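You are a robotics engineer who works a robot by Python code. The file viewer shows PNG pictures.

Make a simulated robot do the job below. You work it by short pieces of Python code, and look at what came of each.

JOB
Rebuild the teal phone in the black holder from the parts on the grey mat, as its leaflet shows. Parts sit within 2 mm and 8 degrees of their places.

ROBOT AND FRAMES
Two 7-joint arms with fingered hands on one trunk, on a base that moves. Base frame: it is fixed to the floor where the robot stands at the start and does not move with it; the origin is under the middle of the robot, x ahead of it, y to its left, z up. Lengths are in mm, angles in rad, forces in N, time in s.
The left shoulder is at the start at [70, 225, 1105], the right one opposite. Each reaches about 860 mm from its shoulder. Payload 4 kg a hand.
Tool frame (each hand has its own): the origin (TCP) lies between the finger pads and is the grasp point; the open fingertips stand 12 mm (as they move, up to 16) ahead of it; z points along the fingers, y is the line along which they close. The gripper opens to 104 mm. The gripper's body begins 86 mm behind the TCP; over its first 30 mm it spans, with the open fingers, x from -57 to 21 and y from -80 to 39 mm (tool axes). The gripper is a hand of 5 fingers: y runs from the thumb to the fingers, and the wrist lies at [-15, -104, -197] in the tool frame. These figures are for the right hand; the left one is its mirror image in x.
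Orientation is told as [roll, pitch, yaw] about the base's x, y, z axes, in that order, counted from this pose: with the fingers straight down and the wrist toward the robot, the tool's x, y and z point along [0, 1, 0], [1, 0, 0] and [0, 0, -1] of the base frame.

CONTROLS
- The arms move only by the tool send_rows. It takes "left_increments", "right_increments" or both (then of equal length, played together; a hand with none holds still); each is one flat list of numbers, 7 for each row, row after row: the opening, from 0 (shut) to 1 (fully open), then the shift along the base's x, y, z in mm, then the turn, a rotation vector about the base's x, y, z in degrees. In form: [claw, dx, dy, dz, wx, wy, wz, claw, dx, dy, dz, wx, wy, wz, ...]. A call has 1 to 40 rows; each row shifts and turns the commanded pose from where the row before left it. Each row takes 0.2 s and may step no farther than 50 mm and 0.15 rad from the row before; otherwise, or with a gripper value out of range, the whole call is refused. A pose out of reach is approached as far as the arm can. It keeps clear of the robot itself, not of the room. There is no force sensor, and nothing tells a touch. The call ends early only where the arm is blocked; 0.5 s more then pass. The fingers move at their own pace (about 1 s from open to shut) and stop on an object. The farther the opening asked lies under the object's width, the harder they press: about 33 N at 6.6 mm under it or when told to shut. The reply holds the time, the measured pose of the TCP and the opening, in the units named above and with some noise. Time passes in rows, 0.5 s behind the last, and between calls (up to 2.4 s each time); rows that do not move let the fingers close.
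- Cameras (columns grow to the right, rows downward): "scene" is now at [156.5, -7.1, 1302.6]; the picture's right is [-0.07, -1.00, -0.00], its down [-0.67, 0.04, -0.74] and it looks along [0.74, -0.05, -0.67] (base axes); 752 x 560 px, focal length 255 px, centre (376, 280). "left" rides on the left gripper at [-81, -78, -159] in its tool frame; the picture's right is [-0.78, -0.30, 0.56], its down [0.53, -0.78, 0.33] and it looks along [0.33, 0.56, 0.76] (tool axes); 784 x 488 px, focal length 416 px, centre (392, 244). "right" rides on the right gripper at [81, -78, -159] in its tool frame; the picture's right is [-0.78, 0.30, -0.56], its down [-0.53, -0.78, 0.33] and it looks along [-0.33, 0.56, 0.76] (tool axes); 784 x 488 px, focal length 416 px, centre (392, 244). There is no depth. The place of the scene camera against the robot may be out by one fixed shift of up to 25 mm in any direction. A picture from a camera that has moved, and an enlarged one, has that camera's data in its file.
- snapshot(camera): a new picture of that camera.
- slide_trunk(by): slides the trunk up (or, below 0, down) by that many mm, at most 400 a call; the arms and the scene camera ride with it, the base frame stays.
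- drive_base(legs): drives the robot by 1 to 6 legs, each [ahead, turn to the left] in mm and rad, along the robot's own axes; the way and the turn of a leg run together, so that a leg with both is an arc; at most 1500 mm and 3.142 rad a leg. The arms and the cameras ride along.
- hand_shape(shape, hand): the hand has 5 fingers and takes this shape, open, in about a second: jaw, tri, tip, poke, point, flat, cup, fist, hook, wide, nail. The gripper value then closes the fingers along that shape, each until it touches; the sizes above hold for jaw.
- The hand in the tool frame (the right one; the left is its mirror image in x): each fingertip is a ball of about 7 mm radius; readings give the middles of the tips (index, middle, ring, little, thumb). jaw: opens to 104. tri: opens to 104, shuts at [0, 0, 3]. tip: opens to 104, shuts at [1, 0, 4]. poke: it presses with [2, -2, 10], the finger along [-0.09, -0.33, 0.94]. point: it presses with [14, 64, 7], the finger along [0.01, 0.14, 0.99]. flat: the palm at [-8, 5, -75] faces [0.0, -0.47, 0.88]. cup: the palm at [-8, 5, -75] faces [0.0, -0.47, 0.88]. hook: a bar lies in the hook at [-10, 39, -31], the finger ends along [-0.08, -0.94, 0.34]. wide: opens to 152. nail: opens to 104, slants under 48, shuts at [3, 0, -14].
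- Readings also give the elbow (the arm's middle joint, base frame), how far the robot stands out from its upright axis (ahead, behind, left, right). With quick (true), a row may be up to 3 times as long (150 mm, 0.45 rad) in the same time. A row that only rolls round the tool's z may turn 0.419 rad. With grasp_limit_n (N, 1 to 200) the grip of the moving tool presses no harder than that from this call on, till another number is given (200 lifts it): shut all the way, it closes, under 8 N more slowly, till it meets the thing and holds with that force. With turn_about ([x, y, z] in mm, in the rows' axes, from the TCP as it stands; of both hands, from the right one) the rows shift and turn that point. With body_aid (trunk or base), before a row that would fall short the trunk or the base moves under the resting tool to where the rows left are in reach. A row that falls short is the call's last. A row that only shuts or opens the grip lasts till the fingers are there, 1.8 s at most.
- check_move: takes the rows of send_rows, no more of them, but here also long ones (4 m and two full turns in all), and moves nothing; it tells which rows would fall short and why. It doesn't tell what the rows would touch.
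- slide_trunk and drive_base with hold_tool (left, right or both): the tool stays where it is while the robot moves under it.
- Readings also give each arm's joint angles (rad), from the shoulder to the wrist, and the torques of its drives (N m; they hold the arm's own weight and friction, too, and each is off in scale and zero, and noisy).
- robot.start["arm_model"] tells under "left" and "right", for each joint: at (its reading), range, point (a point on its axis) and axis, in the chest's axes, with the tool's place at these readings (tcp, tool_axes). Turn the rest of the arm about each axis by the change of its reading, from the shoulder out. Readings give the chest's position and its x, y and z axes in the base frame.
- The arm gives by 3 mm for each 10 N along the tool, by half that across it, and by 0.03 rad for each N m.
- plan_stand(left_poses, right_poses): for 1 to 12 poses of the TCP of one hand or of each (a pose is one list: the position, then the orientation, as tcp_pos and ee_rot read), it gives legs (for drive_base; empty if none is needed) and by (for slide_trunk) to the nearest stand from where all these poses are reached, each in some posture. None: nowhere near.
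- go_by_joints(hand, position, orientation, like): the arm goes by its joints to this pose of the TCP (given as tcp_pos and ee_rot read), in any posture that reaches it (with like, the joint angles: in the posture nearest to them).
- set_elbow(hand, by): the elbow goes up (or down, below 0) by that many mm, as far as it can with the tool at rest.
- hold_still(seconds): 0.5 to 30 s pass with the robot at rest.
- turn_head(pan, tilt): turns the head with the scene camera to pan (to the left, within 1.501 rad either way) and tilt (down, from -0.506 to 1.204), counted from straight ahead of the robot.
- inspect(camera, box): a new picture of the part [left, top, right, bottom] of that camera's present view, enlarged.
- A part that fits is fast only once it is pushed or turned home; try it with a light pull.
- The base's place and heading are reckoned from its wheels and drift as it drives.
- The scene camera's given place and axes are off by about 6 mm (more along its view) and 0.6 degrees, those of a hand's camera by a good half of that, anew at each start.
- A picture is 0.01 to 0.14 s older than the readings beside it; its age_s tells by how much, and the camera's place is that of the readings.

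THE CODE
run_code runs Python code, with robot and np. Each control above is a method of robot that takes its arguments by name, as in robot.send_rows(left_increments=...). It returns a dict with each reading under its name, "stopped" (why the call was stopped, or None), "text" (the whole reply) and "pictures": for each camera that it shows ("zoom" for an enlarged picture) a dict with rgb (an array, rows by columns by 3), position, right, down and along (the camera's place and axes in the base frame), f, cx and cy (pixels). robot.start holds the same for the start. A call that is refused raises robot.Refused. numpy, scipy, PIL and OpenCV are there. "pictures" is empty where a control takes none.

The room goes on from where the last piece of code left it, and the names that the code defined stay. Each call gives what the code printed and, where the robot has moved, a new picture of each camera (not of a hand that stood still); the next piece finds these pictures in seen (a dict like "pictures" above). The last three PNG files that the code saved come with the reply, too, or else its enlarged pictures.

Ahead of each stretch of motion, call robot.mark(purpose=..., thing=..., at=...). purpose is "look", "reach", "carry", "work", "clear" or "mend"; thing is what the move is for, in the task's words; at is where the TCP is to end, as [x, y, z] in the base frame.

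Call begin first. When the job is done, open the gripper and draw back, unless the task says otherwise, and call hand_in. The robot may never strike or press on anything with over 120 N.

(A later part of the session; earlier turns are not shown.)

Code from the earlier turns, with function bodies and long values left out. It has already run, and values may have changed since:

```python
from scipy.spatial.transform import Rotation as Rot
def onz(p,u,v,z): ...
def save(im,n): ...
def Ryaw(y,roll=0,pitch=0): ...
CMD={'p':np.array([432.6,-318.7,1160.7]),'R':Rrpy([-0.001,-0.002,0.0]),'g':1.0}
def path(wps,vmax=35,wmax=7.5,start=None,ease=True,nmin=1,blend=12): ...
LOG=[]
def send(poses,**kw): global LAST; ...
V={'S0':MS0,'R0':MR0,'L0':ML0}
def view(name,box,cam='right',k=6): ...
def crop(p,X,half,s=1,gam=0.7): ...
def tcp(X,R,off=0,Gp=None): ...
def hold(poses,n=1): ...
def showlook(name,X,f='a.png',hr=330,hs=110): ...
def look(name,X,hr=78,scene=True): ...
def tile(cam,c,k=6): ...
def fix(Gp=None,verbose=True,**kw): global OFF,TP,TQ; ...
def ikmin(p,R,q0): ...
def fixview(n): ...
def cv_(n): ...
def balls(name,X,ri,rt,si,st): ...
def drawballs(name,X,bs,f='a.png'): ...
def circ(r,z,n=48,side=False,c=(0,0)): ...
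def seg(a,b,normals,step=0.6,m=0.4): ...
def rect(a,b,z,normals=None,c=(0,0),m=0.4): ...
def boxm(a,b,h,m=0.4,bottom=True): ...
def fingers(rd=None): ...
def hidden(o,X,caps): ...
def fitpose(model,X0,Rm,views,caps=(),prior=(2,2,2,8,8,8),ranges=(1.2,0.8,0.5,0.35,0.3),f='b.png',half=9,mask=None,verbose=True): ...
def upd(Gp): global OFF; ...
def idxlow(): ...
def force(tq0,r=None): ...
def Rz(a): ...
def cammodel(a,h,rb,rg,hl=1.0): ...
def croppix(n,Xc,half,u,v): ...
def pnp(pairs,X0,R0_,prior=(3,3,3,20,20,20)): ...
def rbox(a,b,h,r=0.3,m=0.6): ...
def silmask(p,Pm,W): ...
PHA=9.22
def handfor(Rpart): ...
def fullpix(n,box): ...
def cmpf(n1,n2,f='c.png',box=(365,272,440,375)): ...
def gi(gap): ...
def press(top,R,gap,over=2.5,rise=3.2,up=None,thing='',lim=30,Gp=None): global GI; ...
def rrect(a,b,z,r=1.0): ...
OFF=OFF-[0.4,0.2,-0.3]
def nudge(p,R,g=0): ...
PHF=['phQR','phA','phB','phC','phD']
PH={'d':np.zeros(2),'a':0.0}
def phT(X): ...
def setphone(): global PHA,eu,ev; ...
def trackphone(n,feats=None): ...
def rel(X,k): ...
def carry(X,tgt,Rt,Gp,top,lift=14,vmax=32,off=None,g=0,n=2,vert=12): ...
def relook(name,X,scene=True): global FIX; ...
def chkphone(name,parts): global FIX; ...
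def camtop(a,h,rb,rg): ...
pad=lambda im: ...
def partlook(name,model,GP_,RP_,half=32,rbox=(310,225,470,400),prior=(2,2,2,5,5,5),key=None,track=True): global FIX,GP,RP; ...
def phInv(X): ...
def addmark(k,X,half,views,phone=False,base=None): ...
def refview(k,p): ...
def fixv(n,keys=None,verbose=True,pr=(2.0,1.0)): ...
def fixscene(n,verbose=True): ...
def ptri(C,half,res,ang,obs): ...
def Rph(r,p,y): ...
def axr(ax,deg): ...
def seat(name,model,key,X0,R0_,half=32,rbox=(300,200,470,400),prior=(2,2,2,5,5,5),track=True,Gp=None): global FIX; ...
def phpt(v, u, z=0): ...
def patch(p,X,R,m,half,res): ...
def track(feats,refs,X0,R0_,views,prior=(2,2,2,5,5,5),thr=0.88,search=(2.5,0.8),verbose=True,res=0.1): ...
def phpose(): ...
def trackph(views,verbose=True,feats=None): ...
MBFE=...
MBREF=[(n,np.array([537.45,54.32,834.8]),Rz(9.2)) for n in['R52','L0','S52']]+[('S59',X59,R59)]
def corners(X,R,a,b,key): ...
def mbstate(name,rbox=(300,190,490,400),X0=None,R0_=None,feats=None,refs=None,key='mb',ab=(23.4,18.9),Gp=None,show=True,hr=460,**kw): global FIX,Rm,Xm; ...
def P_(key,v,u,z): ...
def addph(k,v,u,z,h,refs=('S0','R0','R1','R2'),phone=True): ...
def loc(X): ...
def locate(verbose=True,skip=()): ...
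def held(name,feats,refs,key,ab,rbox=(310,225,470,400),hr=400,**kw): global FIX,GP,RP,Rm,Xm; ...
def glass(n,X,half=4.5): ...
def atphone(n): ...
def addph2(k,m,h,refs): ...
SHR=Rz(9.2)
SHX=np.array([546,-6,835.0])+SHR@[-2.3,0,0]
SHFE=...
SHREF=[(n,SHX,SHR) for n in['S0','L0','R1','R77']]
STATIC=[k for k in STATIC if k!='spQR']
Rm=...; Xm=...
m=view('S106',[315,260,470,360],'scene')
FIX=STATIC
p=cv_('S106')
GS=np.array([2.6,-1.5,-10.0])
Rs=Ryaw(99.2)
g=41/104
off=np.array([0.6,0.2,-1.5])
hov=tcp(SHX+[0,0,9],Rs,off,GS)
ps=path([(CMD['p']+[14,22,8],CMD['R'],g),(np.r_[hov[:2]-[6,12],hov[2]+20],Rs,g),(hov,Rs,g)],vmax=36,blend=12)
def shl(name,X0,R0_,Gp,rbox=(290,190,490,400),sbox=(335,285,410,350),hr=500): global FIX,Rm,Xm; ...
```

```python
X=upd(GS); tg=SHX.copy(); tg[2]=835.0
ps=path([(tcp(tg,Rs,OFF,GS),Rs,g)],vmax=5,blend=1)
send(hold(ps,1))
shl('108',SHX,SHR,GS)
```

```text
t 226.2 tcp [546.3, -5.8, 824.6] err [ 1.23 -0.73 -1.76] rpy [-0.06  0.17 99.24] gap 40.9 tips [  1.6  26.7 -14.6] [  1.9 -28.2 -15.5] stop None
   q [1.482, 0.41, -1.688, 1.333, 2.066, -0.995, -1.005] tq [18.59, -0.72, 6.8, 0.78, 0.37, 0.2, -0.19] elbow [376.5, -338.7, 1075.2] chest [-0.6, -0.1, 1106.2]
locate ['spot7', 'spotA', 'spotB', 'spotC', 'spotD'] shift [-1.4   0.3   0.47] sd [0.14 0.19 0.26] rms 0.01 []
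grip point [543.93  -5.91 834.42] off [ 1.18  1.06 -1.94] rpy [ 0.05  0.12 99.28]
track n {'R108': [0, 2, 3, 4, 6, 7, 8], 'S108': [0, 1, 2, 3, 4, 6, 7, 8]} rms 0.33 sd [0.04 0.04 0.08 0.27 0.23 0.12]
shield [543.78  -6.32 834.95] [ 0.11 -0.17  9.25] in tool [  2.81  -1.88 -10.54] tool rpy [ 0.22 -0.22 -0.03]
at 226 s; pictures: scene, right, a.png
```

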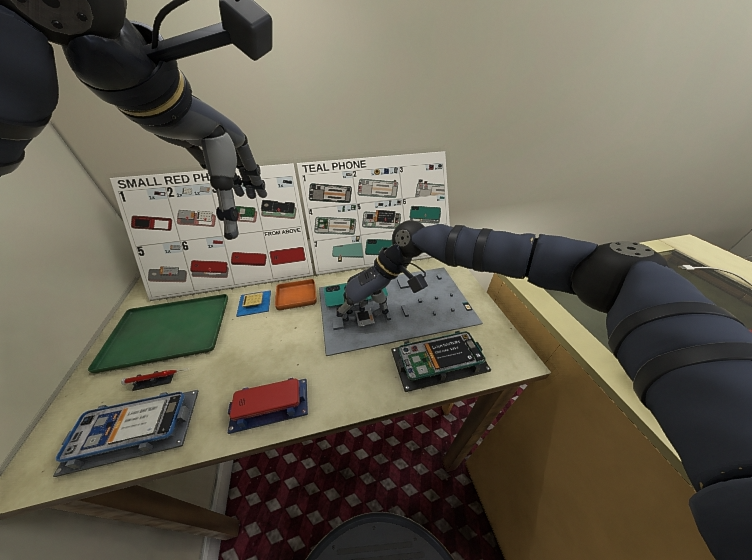

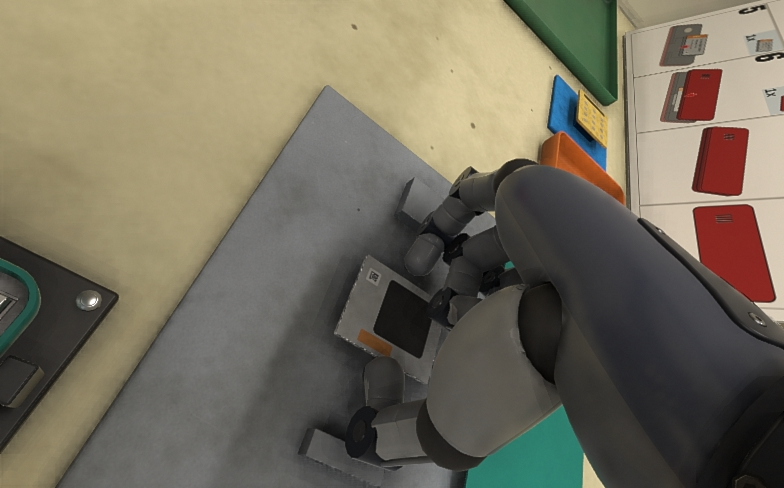

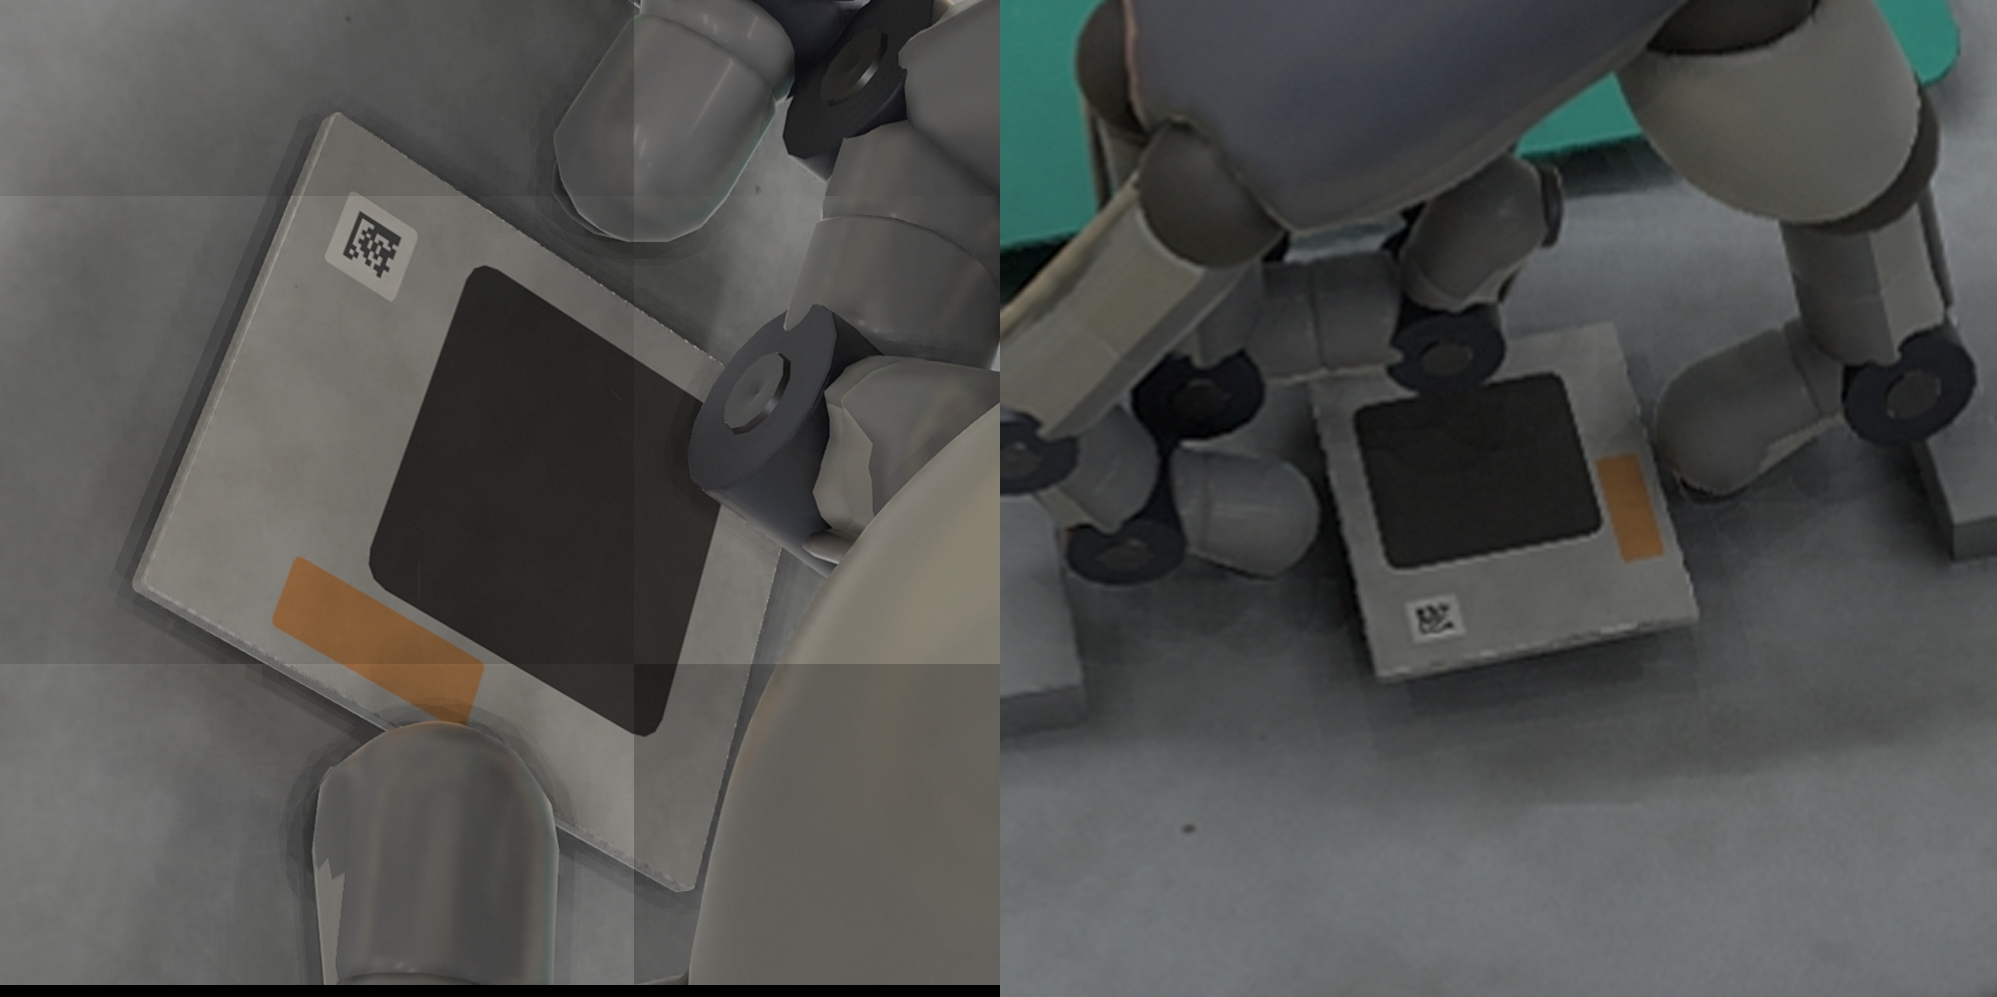

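```python
send([(CMD['p'],Rs,0)],grasp_limit_n=5)
shl('109',SHX,SHR,GS)
```

```text
t 227.1 tcp [546.3, -5.7, 825.0] err [ 1.23 -0.63 -1.36] rpy [-0.06  0.17 99.24] gap 32.6 tips [  2.1  22.4 -14. ] [  2.3 -26.  -14.4] stop None
   q [1.482, 0.41, -1.688, 1.333, 2.066, -0.995, -1.005] tq [18.41, -0.27, 6.48, 1.37, 0.44, 0.08, -0.14] elbow [382.0, -339.4, 1078.1] chest [-0.6, -0.1, 1106.2]
locate ['spot7', 'spotA', 'spotB', 'spotC', 'spotD'] shift [-1.38  0.38  0.41] sd [0.14 0.19 0.26] rms 0.01 []
grip point [543.84  -5.82 834.77] off [ 1.1   1.15 -1.59] rpy [ 0.05  0.12 99.29]
track n {'R109': [0, 2, 3, 4, 6, 7, 8], 'S109': [0, 1, 2, 3, 4, 6, 7, 8]} rms 0.21 sd [0.04 0.04 0.08 0.25 0.2  0.12]
shield [543.58  -6.34 835.02] [ 0.04 -0.13  9.61] in tool [  2.94  -1.97 -10.25] tool rpy [ 0.17 -0.18  0.32]
at 227 s; pictures: scene, right, a.png
```

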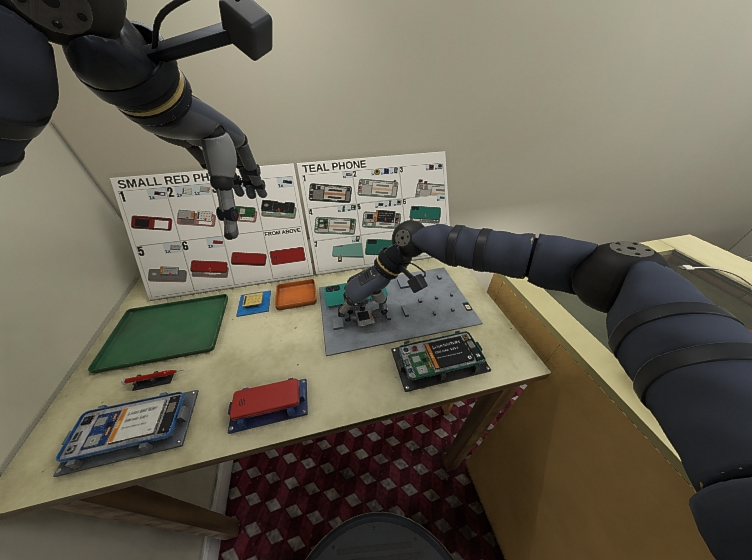

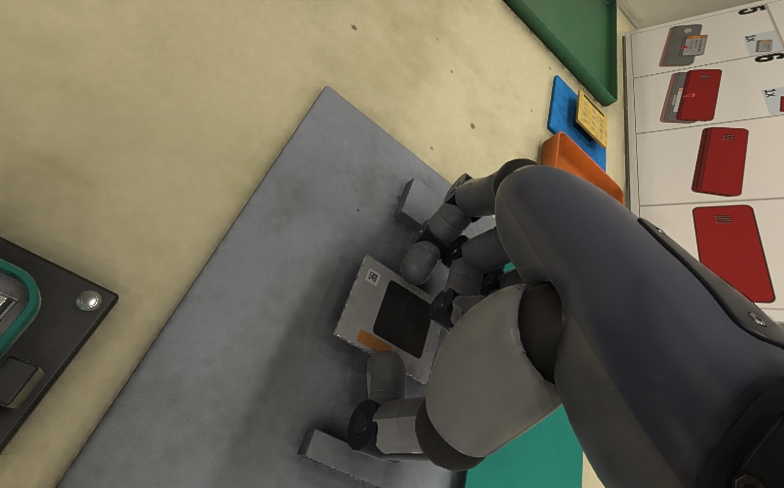

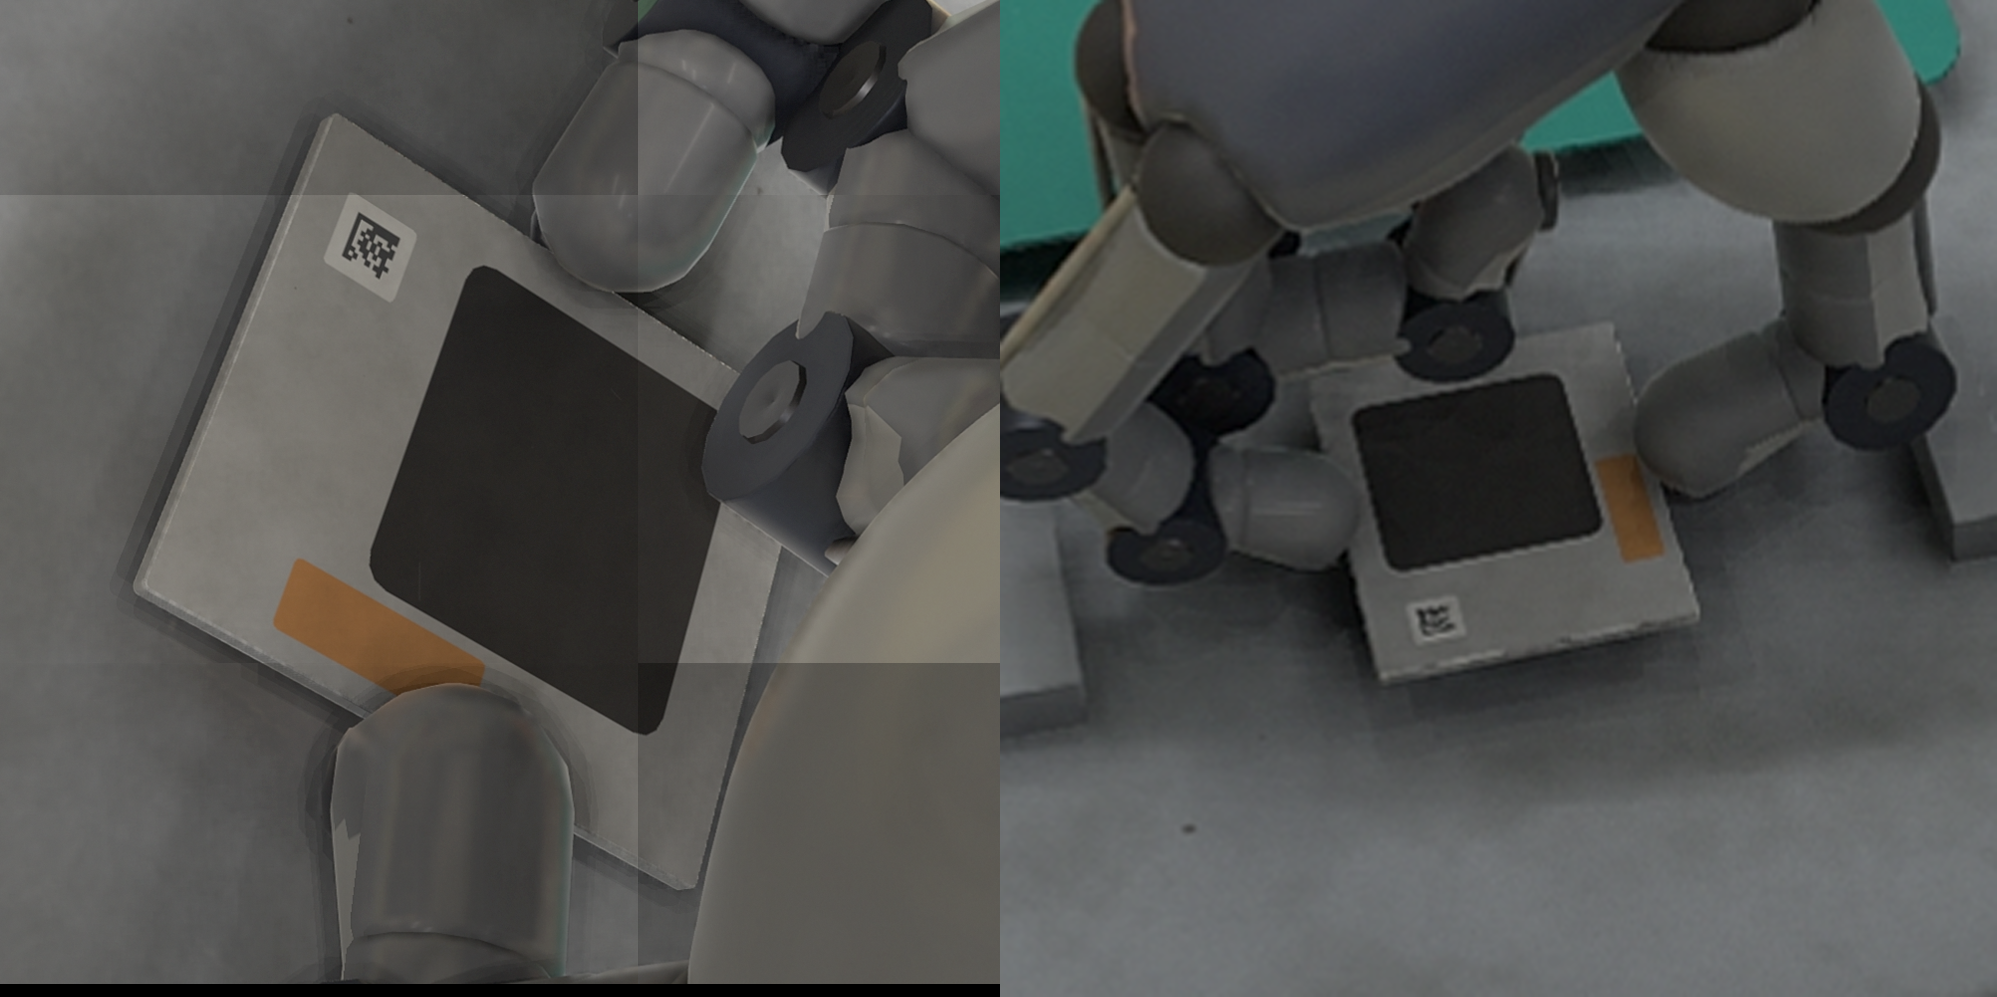

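```python
GP=TQ.T@(Xm-TP); RP=TQ.T@Rm; Xs_=Xm.copy()
for k in('shQR','shO'): STATIC.remove(k)
FIX=STATIC; view('S110',[345,280,510,400],'scene'); fixscene('S110'); trackph(['S110'])
Xb,Rb=track(MBFE,MBREF,P_('mb',0,0,0),Rz(PHA),['S110'],prior=(2,2,0.05,0.05,0.05,3)); print('main board',rel(Xb,'mb'),Rot.from_matrix(Rz(PHA).T@Rb).as_euler('xyz',degrees=True))
save(crop(cv_('S110'),P_('bat',0,16,0),300,2.6,0.75)[0],'b.png')
tgt=P_('mb',0,0,17); Rt=Ryaw(90+PHA-1.5)
robot.mark(purpose="carry", thing="shield", at=[float(x) for x in tcp(P_('mb',0,0,6.8),Rt,OFF,GP)])
carry(upd(GP),tgt,Rt,GP,top=872,lift=14,vmax=26,off=np.array([0.6,1.0,-1.6]),vert=4)
if 'pMbQ' in PHF: PHF.remove('pMbQ')
held('111',SHFE,SHREF,'mb',(23.4,18.9),rbox=(290,190,490,400),hr=480)
```

```text
S110 marks ['spot4', 'spot8', 'spot9', 'sim', 'post1', 'post2', 'scrNR'] x [-0.03 -0.19  0.59 -0.03 -0.22 -0.19] rms 0.6
track n {'S110': [21, 22, 23, 24, 25, 26, 27, 28, 29, 30]} rms 0.71 sd [0.05 0.04 0.   0.   0.   0.03]
phone [0.02 0.35] 0.48
track n {'S110': [0, 1, 2, 3, 4, 5, 6, 7, 8, 9, 10, 11, 12, 13, 14, 15, 16, 17, 18, 19, 20, 21]} rms 0.66 sd [0.04 0.03 0.05 0.05 0.05 0.1 ]
main board [-0.12  0.   -0.  ] [0.01 0.01 0.25]
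t 230.3 tcp [411.2, -110.6, 851.6] err [ 0.35 -0.52 -2.09] rpy [ 0.06  0.06 98.15] gap 30.8 tips [  2.1  22.4 -14. ] [  1.7 -24.4 -15. ] stop None
   q [1.585, 0.918, -1.766, 2.019, 1.95, -0.899, -0.798] tq [13.67, -0.94, 6.48, 1.23, 0.33, 0.29, -0.12] elbow [288.4, -475.7, 1101.4] chest [-0.4, 0.1, 1104.5]
phone [-0.17  0.25] 0.6
locate ['spotA', 'spotC', 'spotD', 'scrNL', 'phNL'] shift [-0.05  1.37  0.48] sd [0.14 0.33 0.53] rms 0.02 []
grip point [ 408.62 -111.3   862.32] off [ 0.4   1.15 -1.62] rpy [ 0.05 -0.02 98.13]
track n {'R111': [0, 1, 3, 4, 6, 7, 8], 'S111': [0, 2, 3, 4, 6, 7, 8]} rms 0.92 sd [0.04 0.05 0.09 0.24 0.24 0.13]
in tool [ 3.11 -2.   -9.78] rel [-0.01  0.25 16.51] rpy [ 1.75  2.94 -1.54]
NL NR FR FL
 [[-22.84  19.76  18.29]
 [-23.91 -18.    17.14]
 [ 22.81 -19.26  14.74]
 [ 23.89  18.5   15.89]]
at 230 s; pictures: scene, right, b.png, a.png
```

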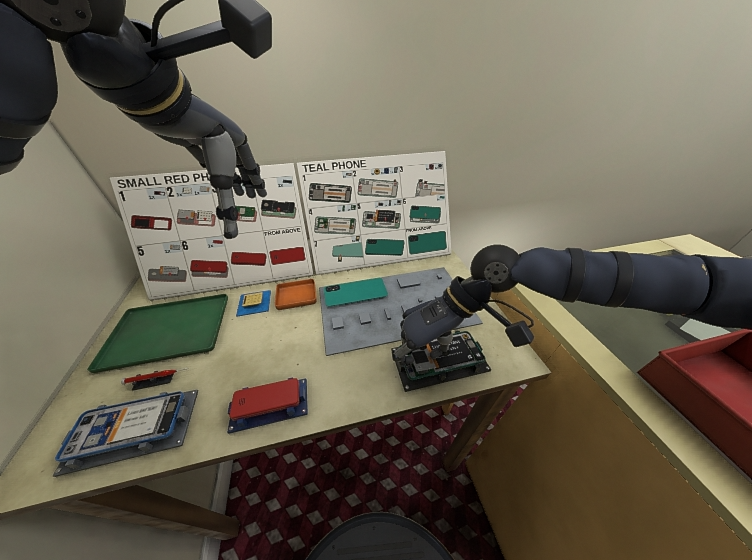

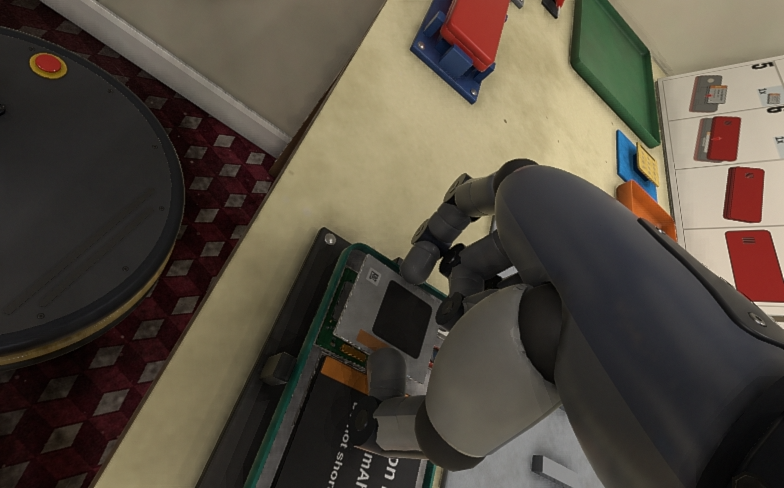

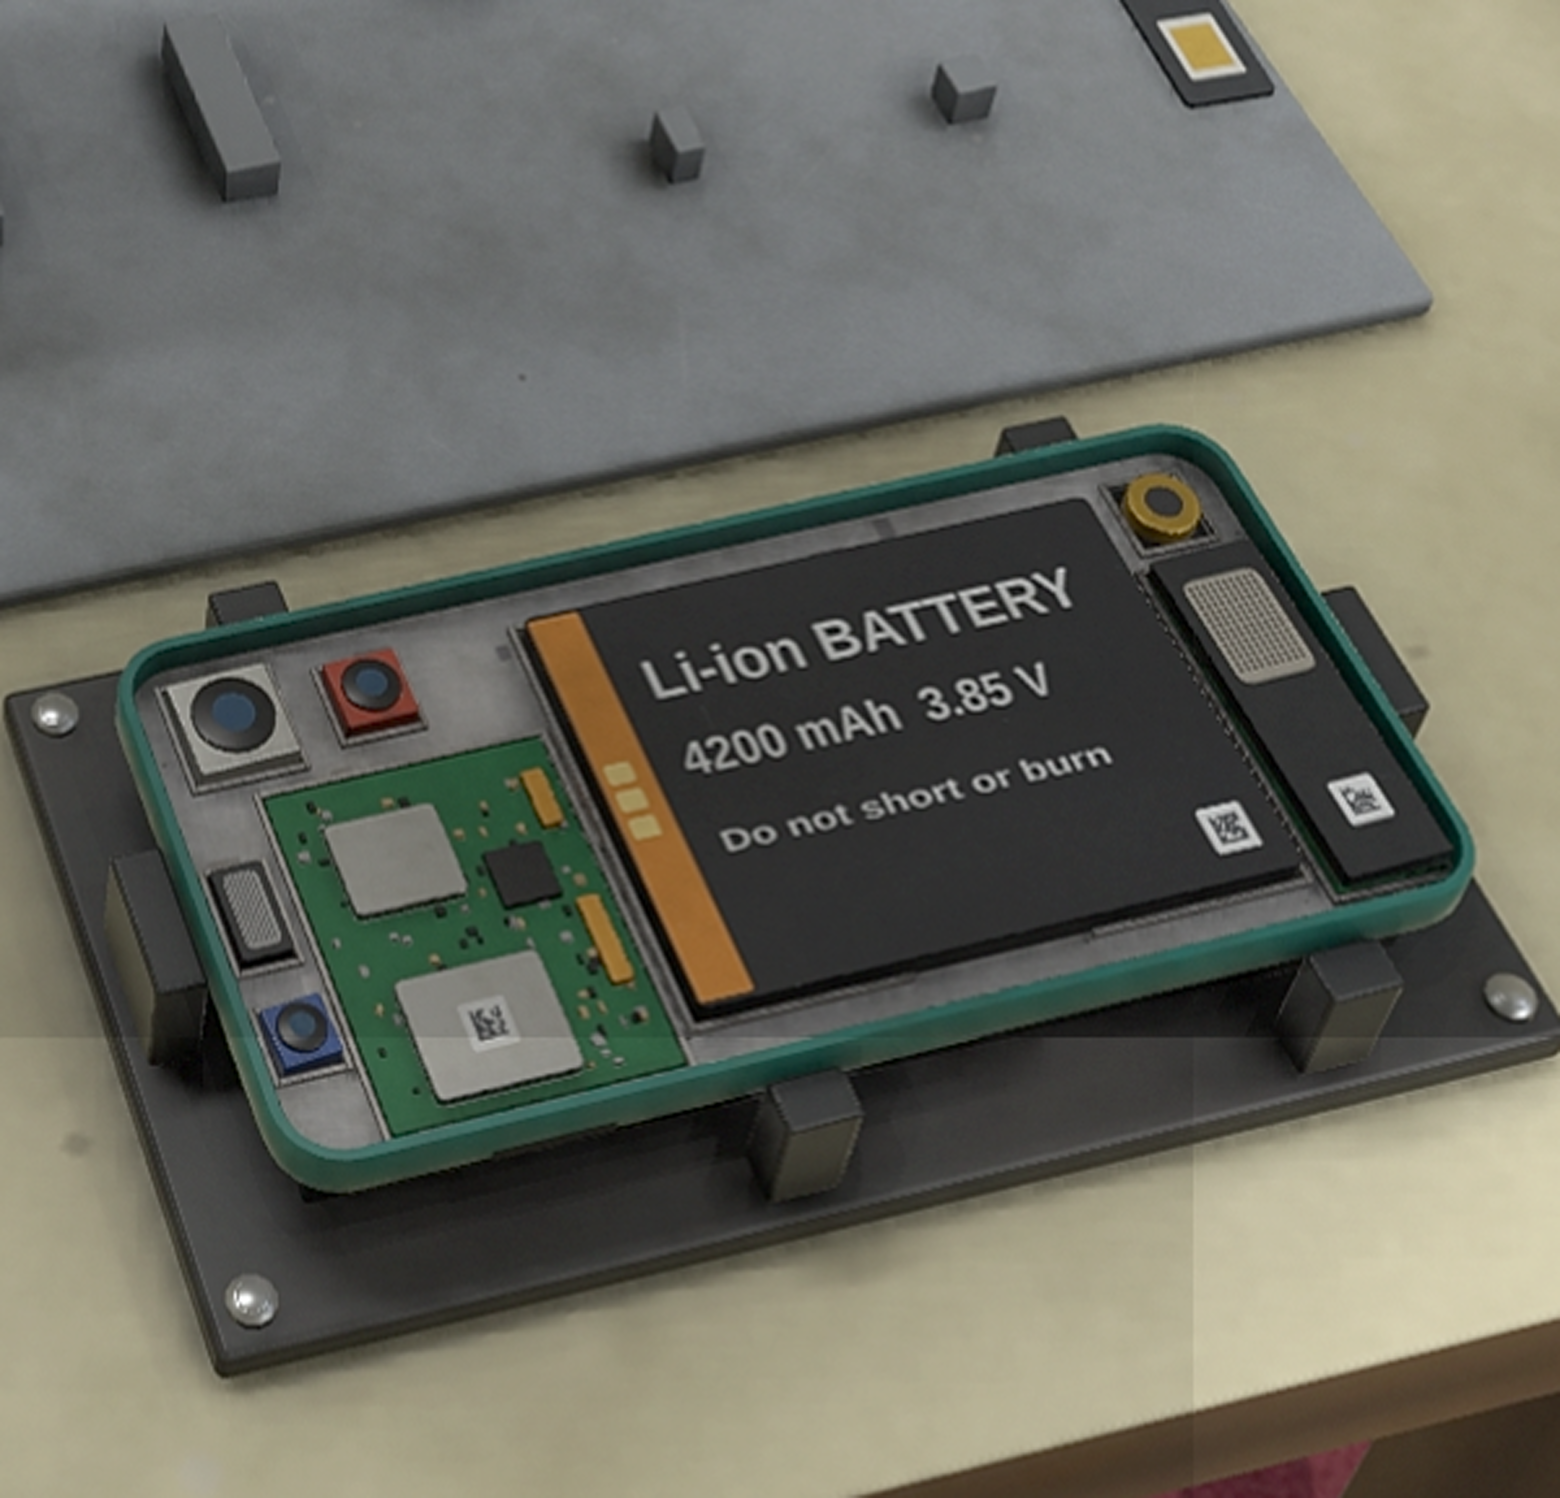

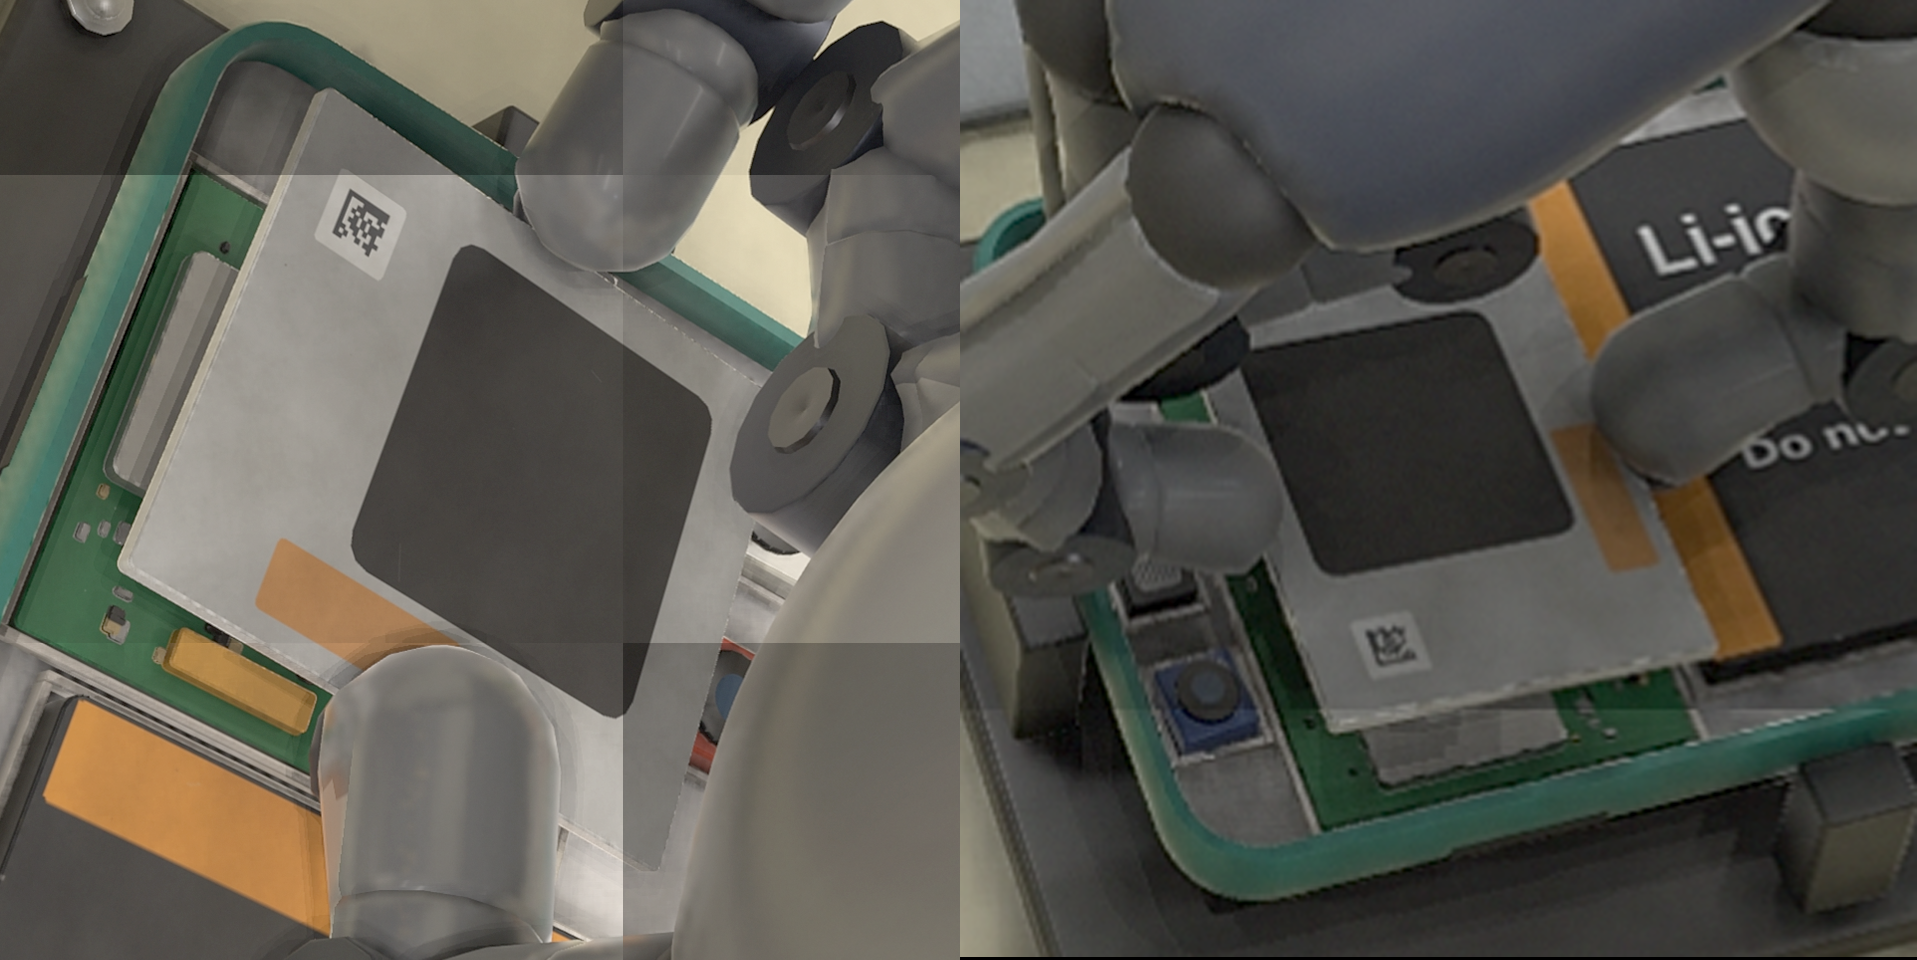

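```python
PH.update(d=np.array([-0.1,0.3]),a=0.45); setphone()
tgt=P_('mb',0.1,0.35,6.7); Rh=handfor(Rph(1.2,0.3,-2.0)); X=upd(GP)
ps=path([(tcp(tgt+[0,0,3],Rh,OFF,GP),Rh,0),(tcp(tgt,Rh,OFF,GP),Rh,0)],vmax=5,wmax=2.5,blend=1)
send(hold(ps,1))
held('112',SHFE,SHREF,'mb',(23.4,18.9),rbox=(290,190,490,400),hr=480)
```

```text
t 231.3 tcp [412.5, -110.6, 842.9] err [ 0.85 -0.68 -1.11] rpy [-2.35  0.52 97.63] gap 30.8 tips [  2.1  22.4 -14. ] [  1.7 -24.4 -15. ] stop None
   q [1.573, 0.929, -1.784, 2.047, 1.876, -0.853, -0.771] tq [13.05, -0.85, 6.27, 1.23, 0.25, 0.47, -0.16] elbow [286.3, -478.8, 1100.5] chest [-0.3, 0.1, 1104.5]
phone [-0.28  0.27] 0.63
locate ['spotA', 'spotC', 'spotD', 'scrNL', 'phNL'] shift [ 0.03  0.26 -0.3 ] sd [0.15 0.35 0.52] rms 0.04 []
grip point [ 408.75 -111.49  851.79] off [ 0.38  0.79 -1.87] rpy [-2.34  0.57 97.63]
track n {'R112': [0, 1, 3, 4, 6, 8], 'S112': [3, 4, 6, 7, 8]} rms 0.53 sd [0.04 0.05 0.09 0.27 0.29 0.12]
in tool [ 3.12 -1.98 -9.74] rel [0.38 0.05 6.41] rpy [ 1.13  0.45 -2.07]
NL NR FR FL
 [[-22.31  19.77   6.97]
 [-23.69 -17.99   6.22]
 [ 23.08 -19.68   5.86]
 [ 24.45  18.08   6.6 ]]
at 231 s; pictures: scene, right, a.png
```

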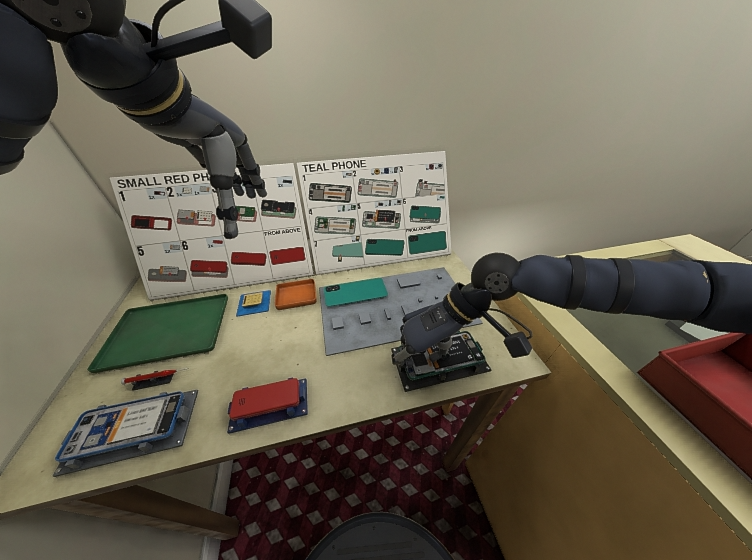

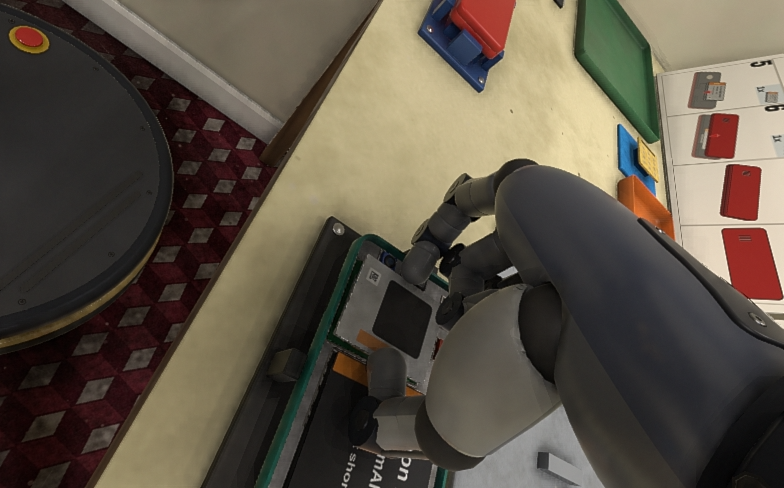

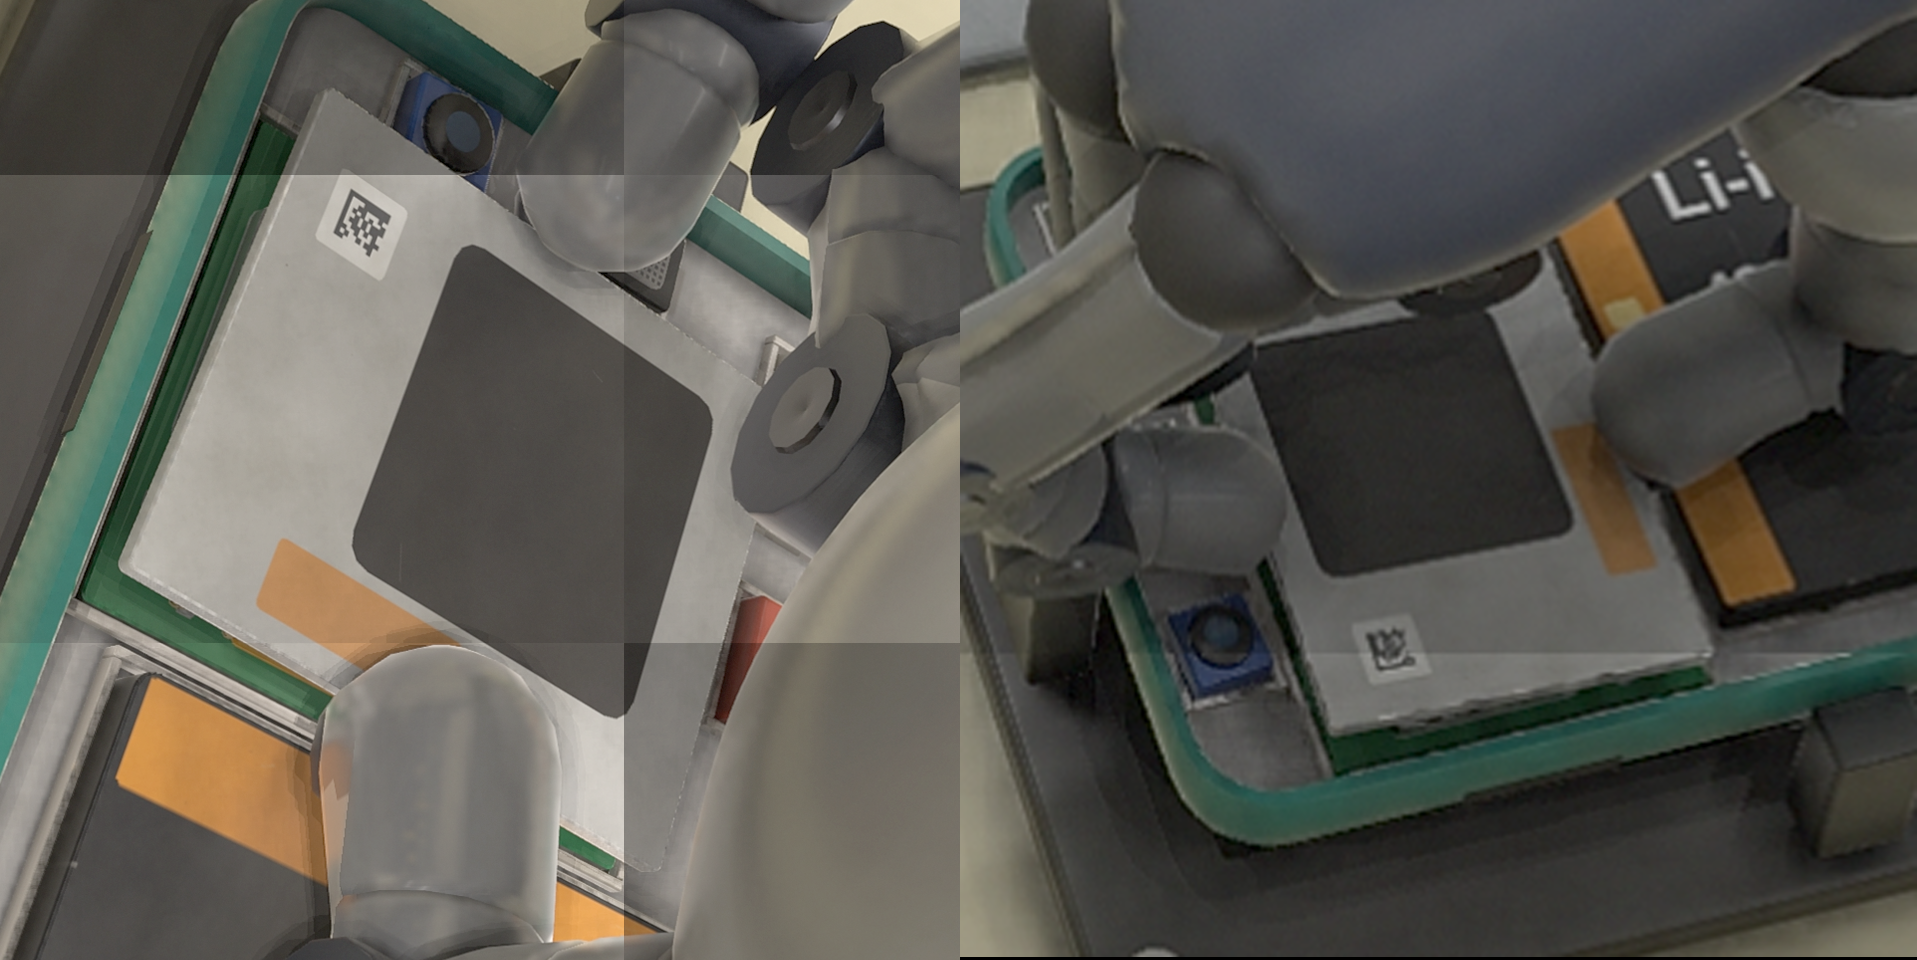

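```python
robot.mark(purpose="clear", thing="shield", at=[float(x) for x in CMD['p']])
send([(CMD['p'],CMD['R'],39/104)]*2)
GI=gi(39)
mbstate('113',rbox=(290,190,490,400),X0=P_('mb',0,0,3.4),R0_=Rz(PHA),feats=SHFE,refs=SHREF,key='mb',ab=(23.4,18.9),hr=480)
```

```text
t 232.8 tcp [412.5, -110.4, 843.0] err [ 0.85 -0.48 -1.01] rpy [-2.35  0.52 97.63] gap 40.1 tips [  0.4  26.9 -14.5] [  1.9 -28.3 -15.4] stop None
   q [1.573, 0.927, -1.782, 2.047, 1.876, -0.853, -0.771] tq [13.65, -0.27, 6.21, 1.47, 0.22, 0.38, -0.11] elbow [286.3, -478.8, 1100.5] chest [-0.3, 0.1, 1104.5]
phone [-0.25  0.26] 0.62
locate ['spotA', 'spotC', 'spotD', 'phNL'] shift [-0.02  0.35 -0.37] sd [0.17 0.43 0.54] rms 0.02 []
grip point [404.12 -84.1  850.79] off [ 0.33  1.06 -1.79] rpy [-2.37  0.54 97.63]
hand point [ 0.47 27.81  5.45]
track n {'R113': [0, 2, 3, 4, 6, 7, 8], 'S113': [1, 3, 4, 6, 7]} rms 0.35 sd [0.04 0.05 0.08 0.29 0.21 0.13]
rel [ 0.14 -0.23  3.94] rpy [-0.08  0.23 -0.82]
NL NR FR FL
 [[-22.99  19.     4.01]
 [-23.53 -18.79   4.06]
 [ 23.27 -19.46   3.88]
 [ 23.81  18.33   3.82]]
at 233 s; pictures: scene, right, a.png
```

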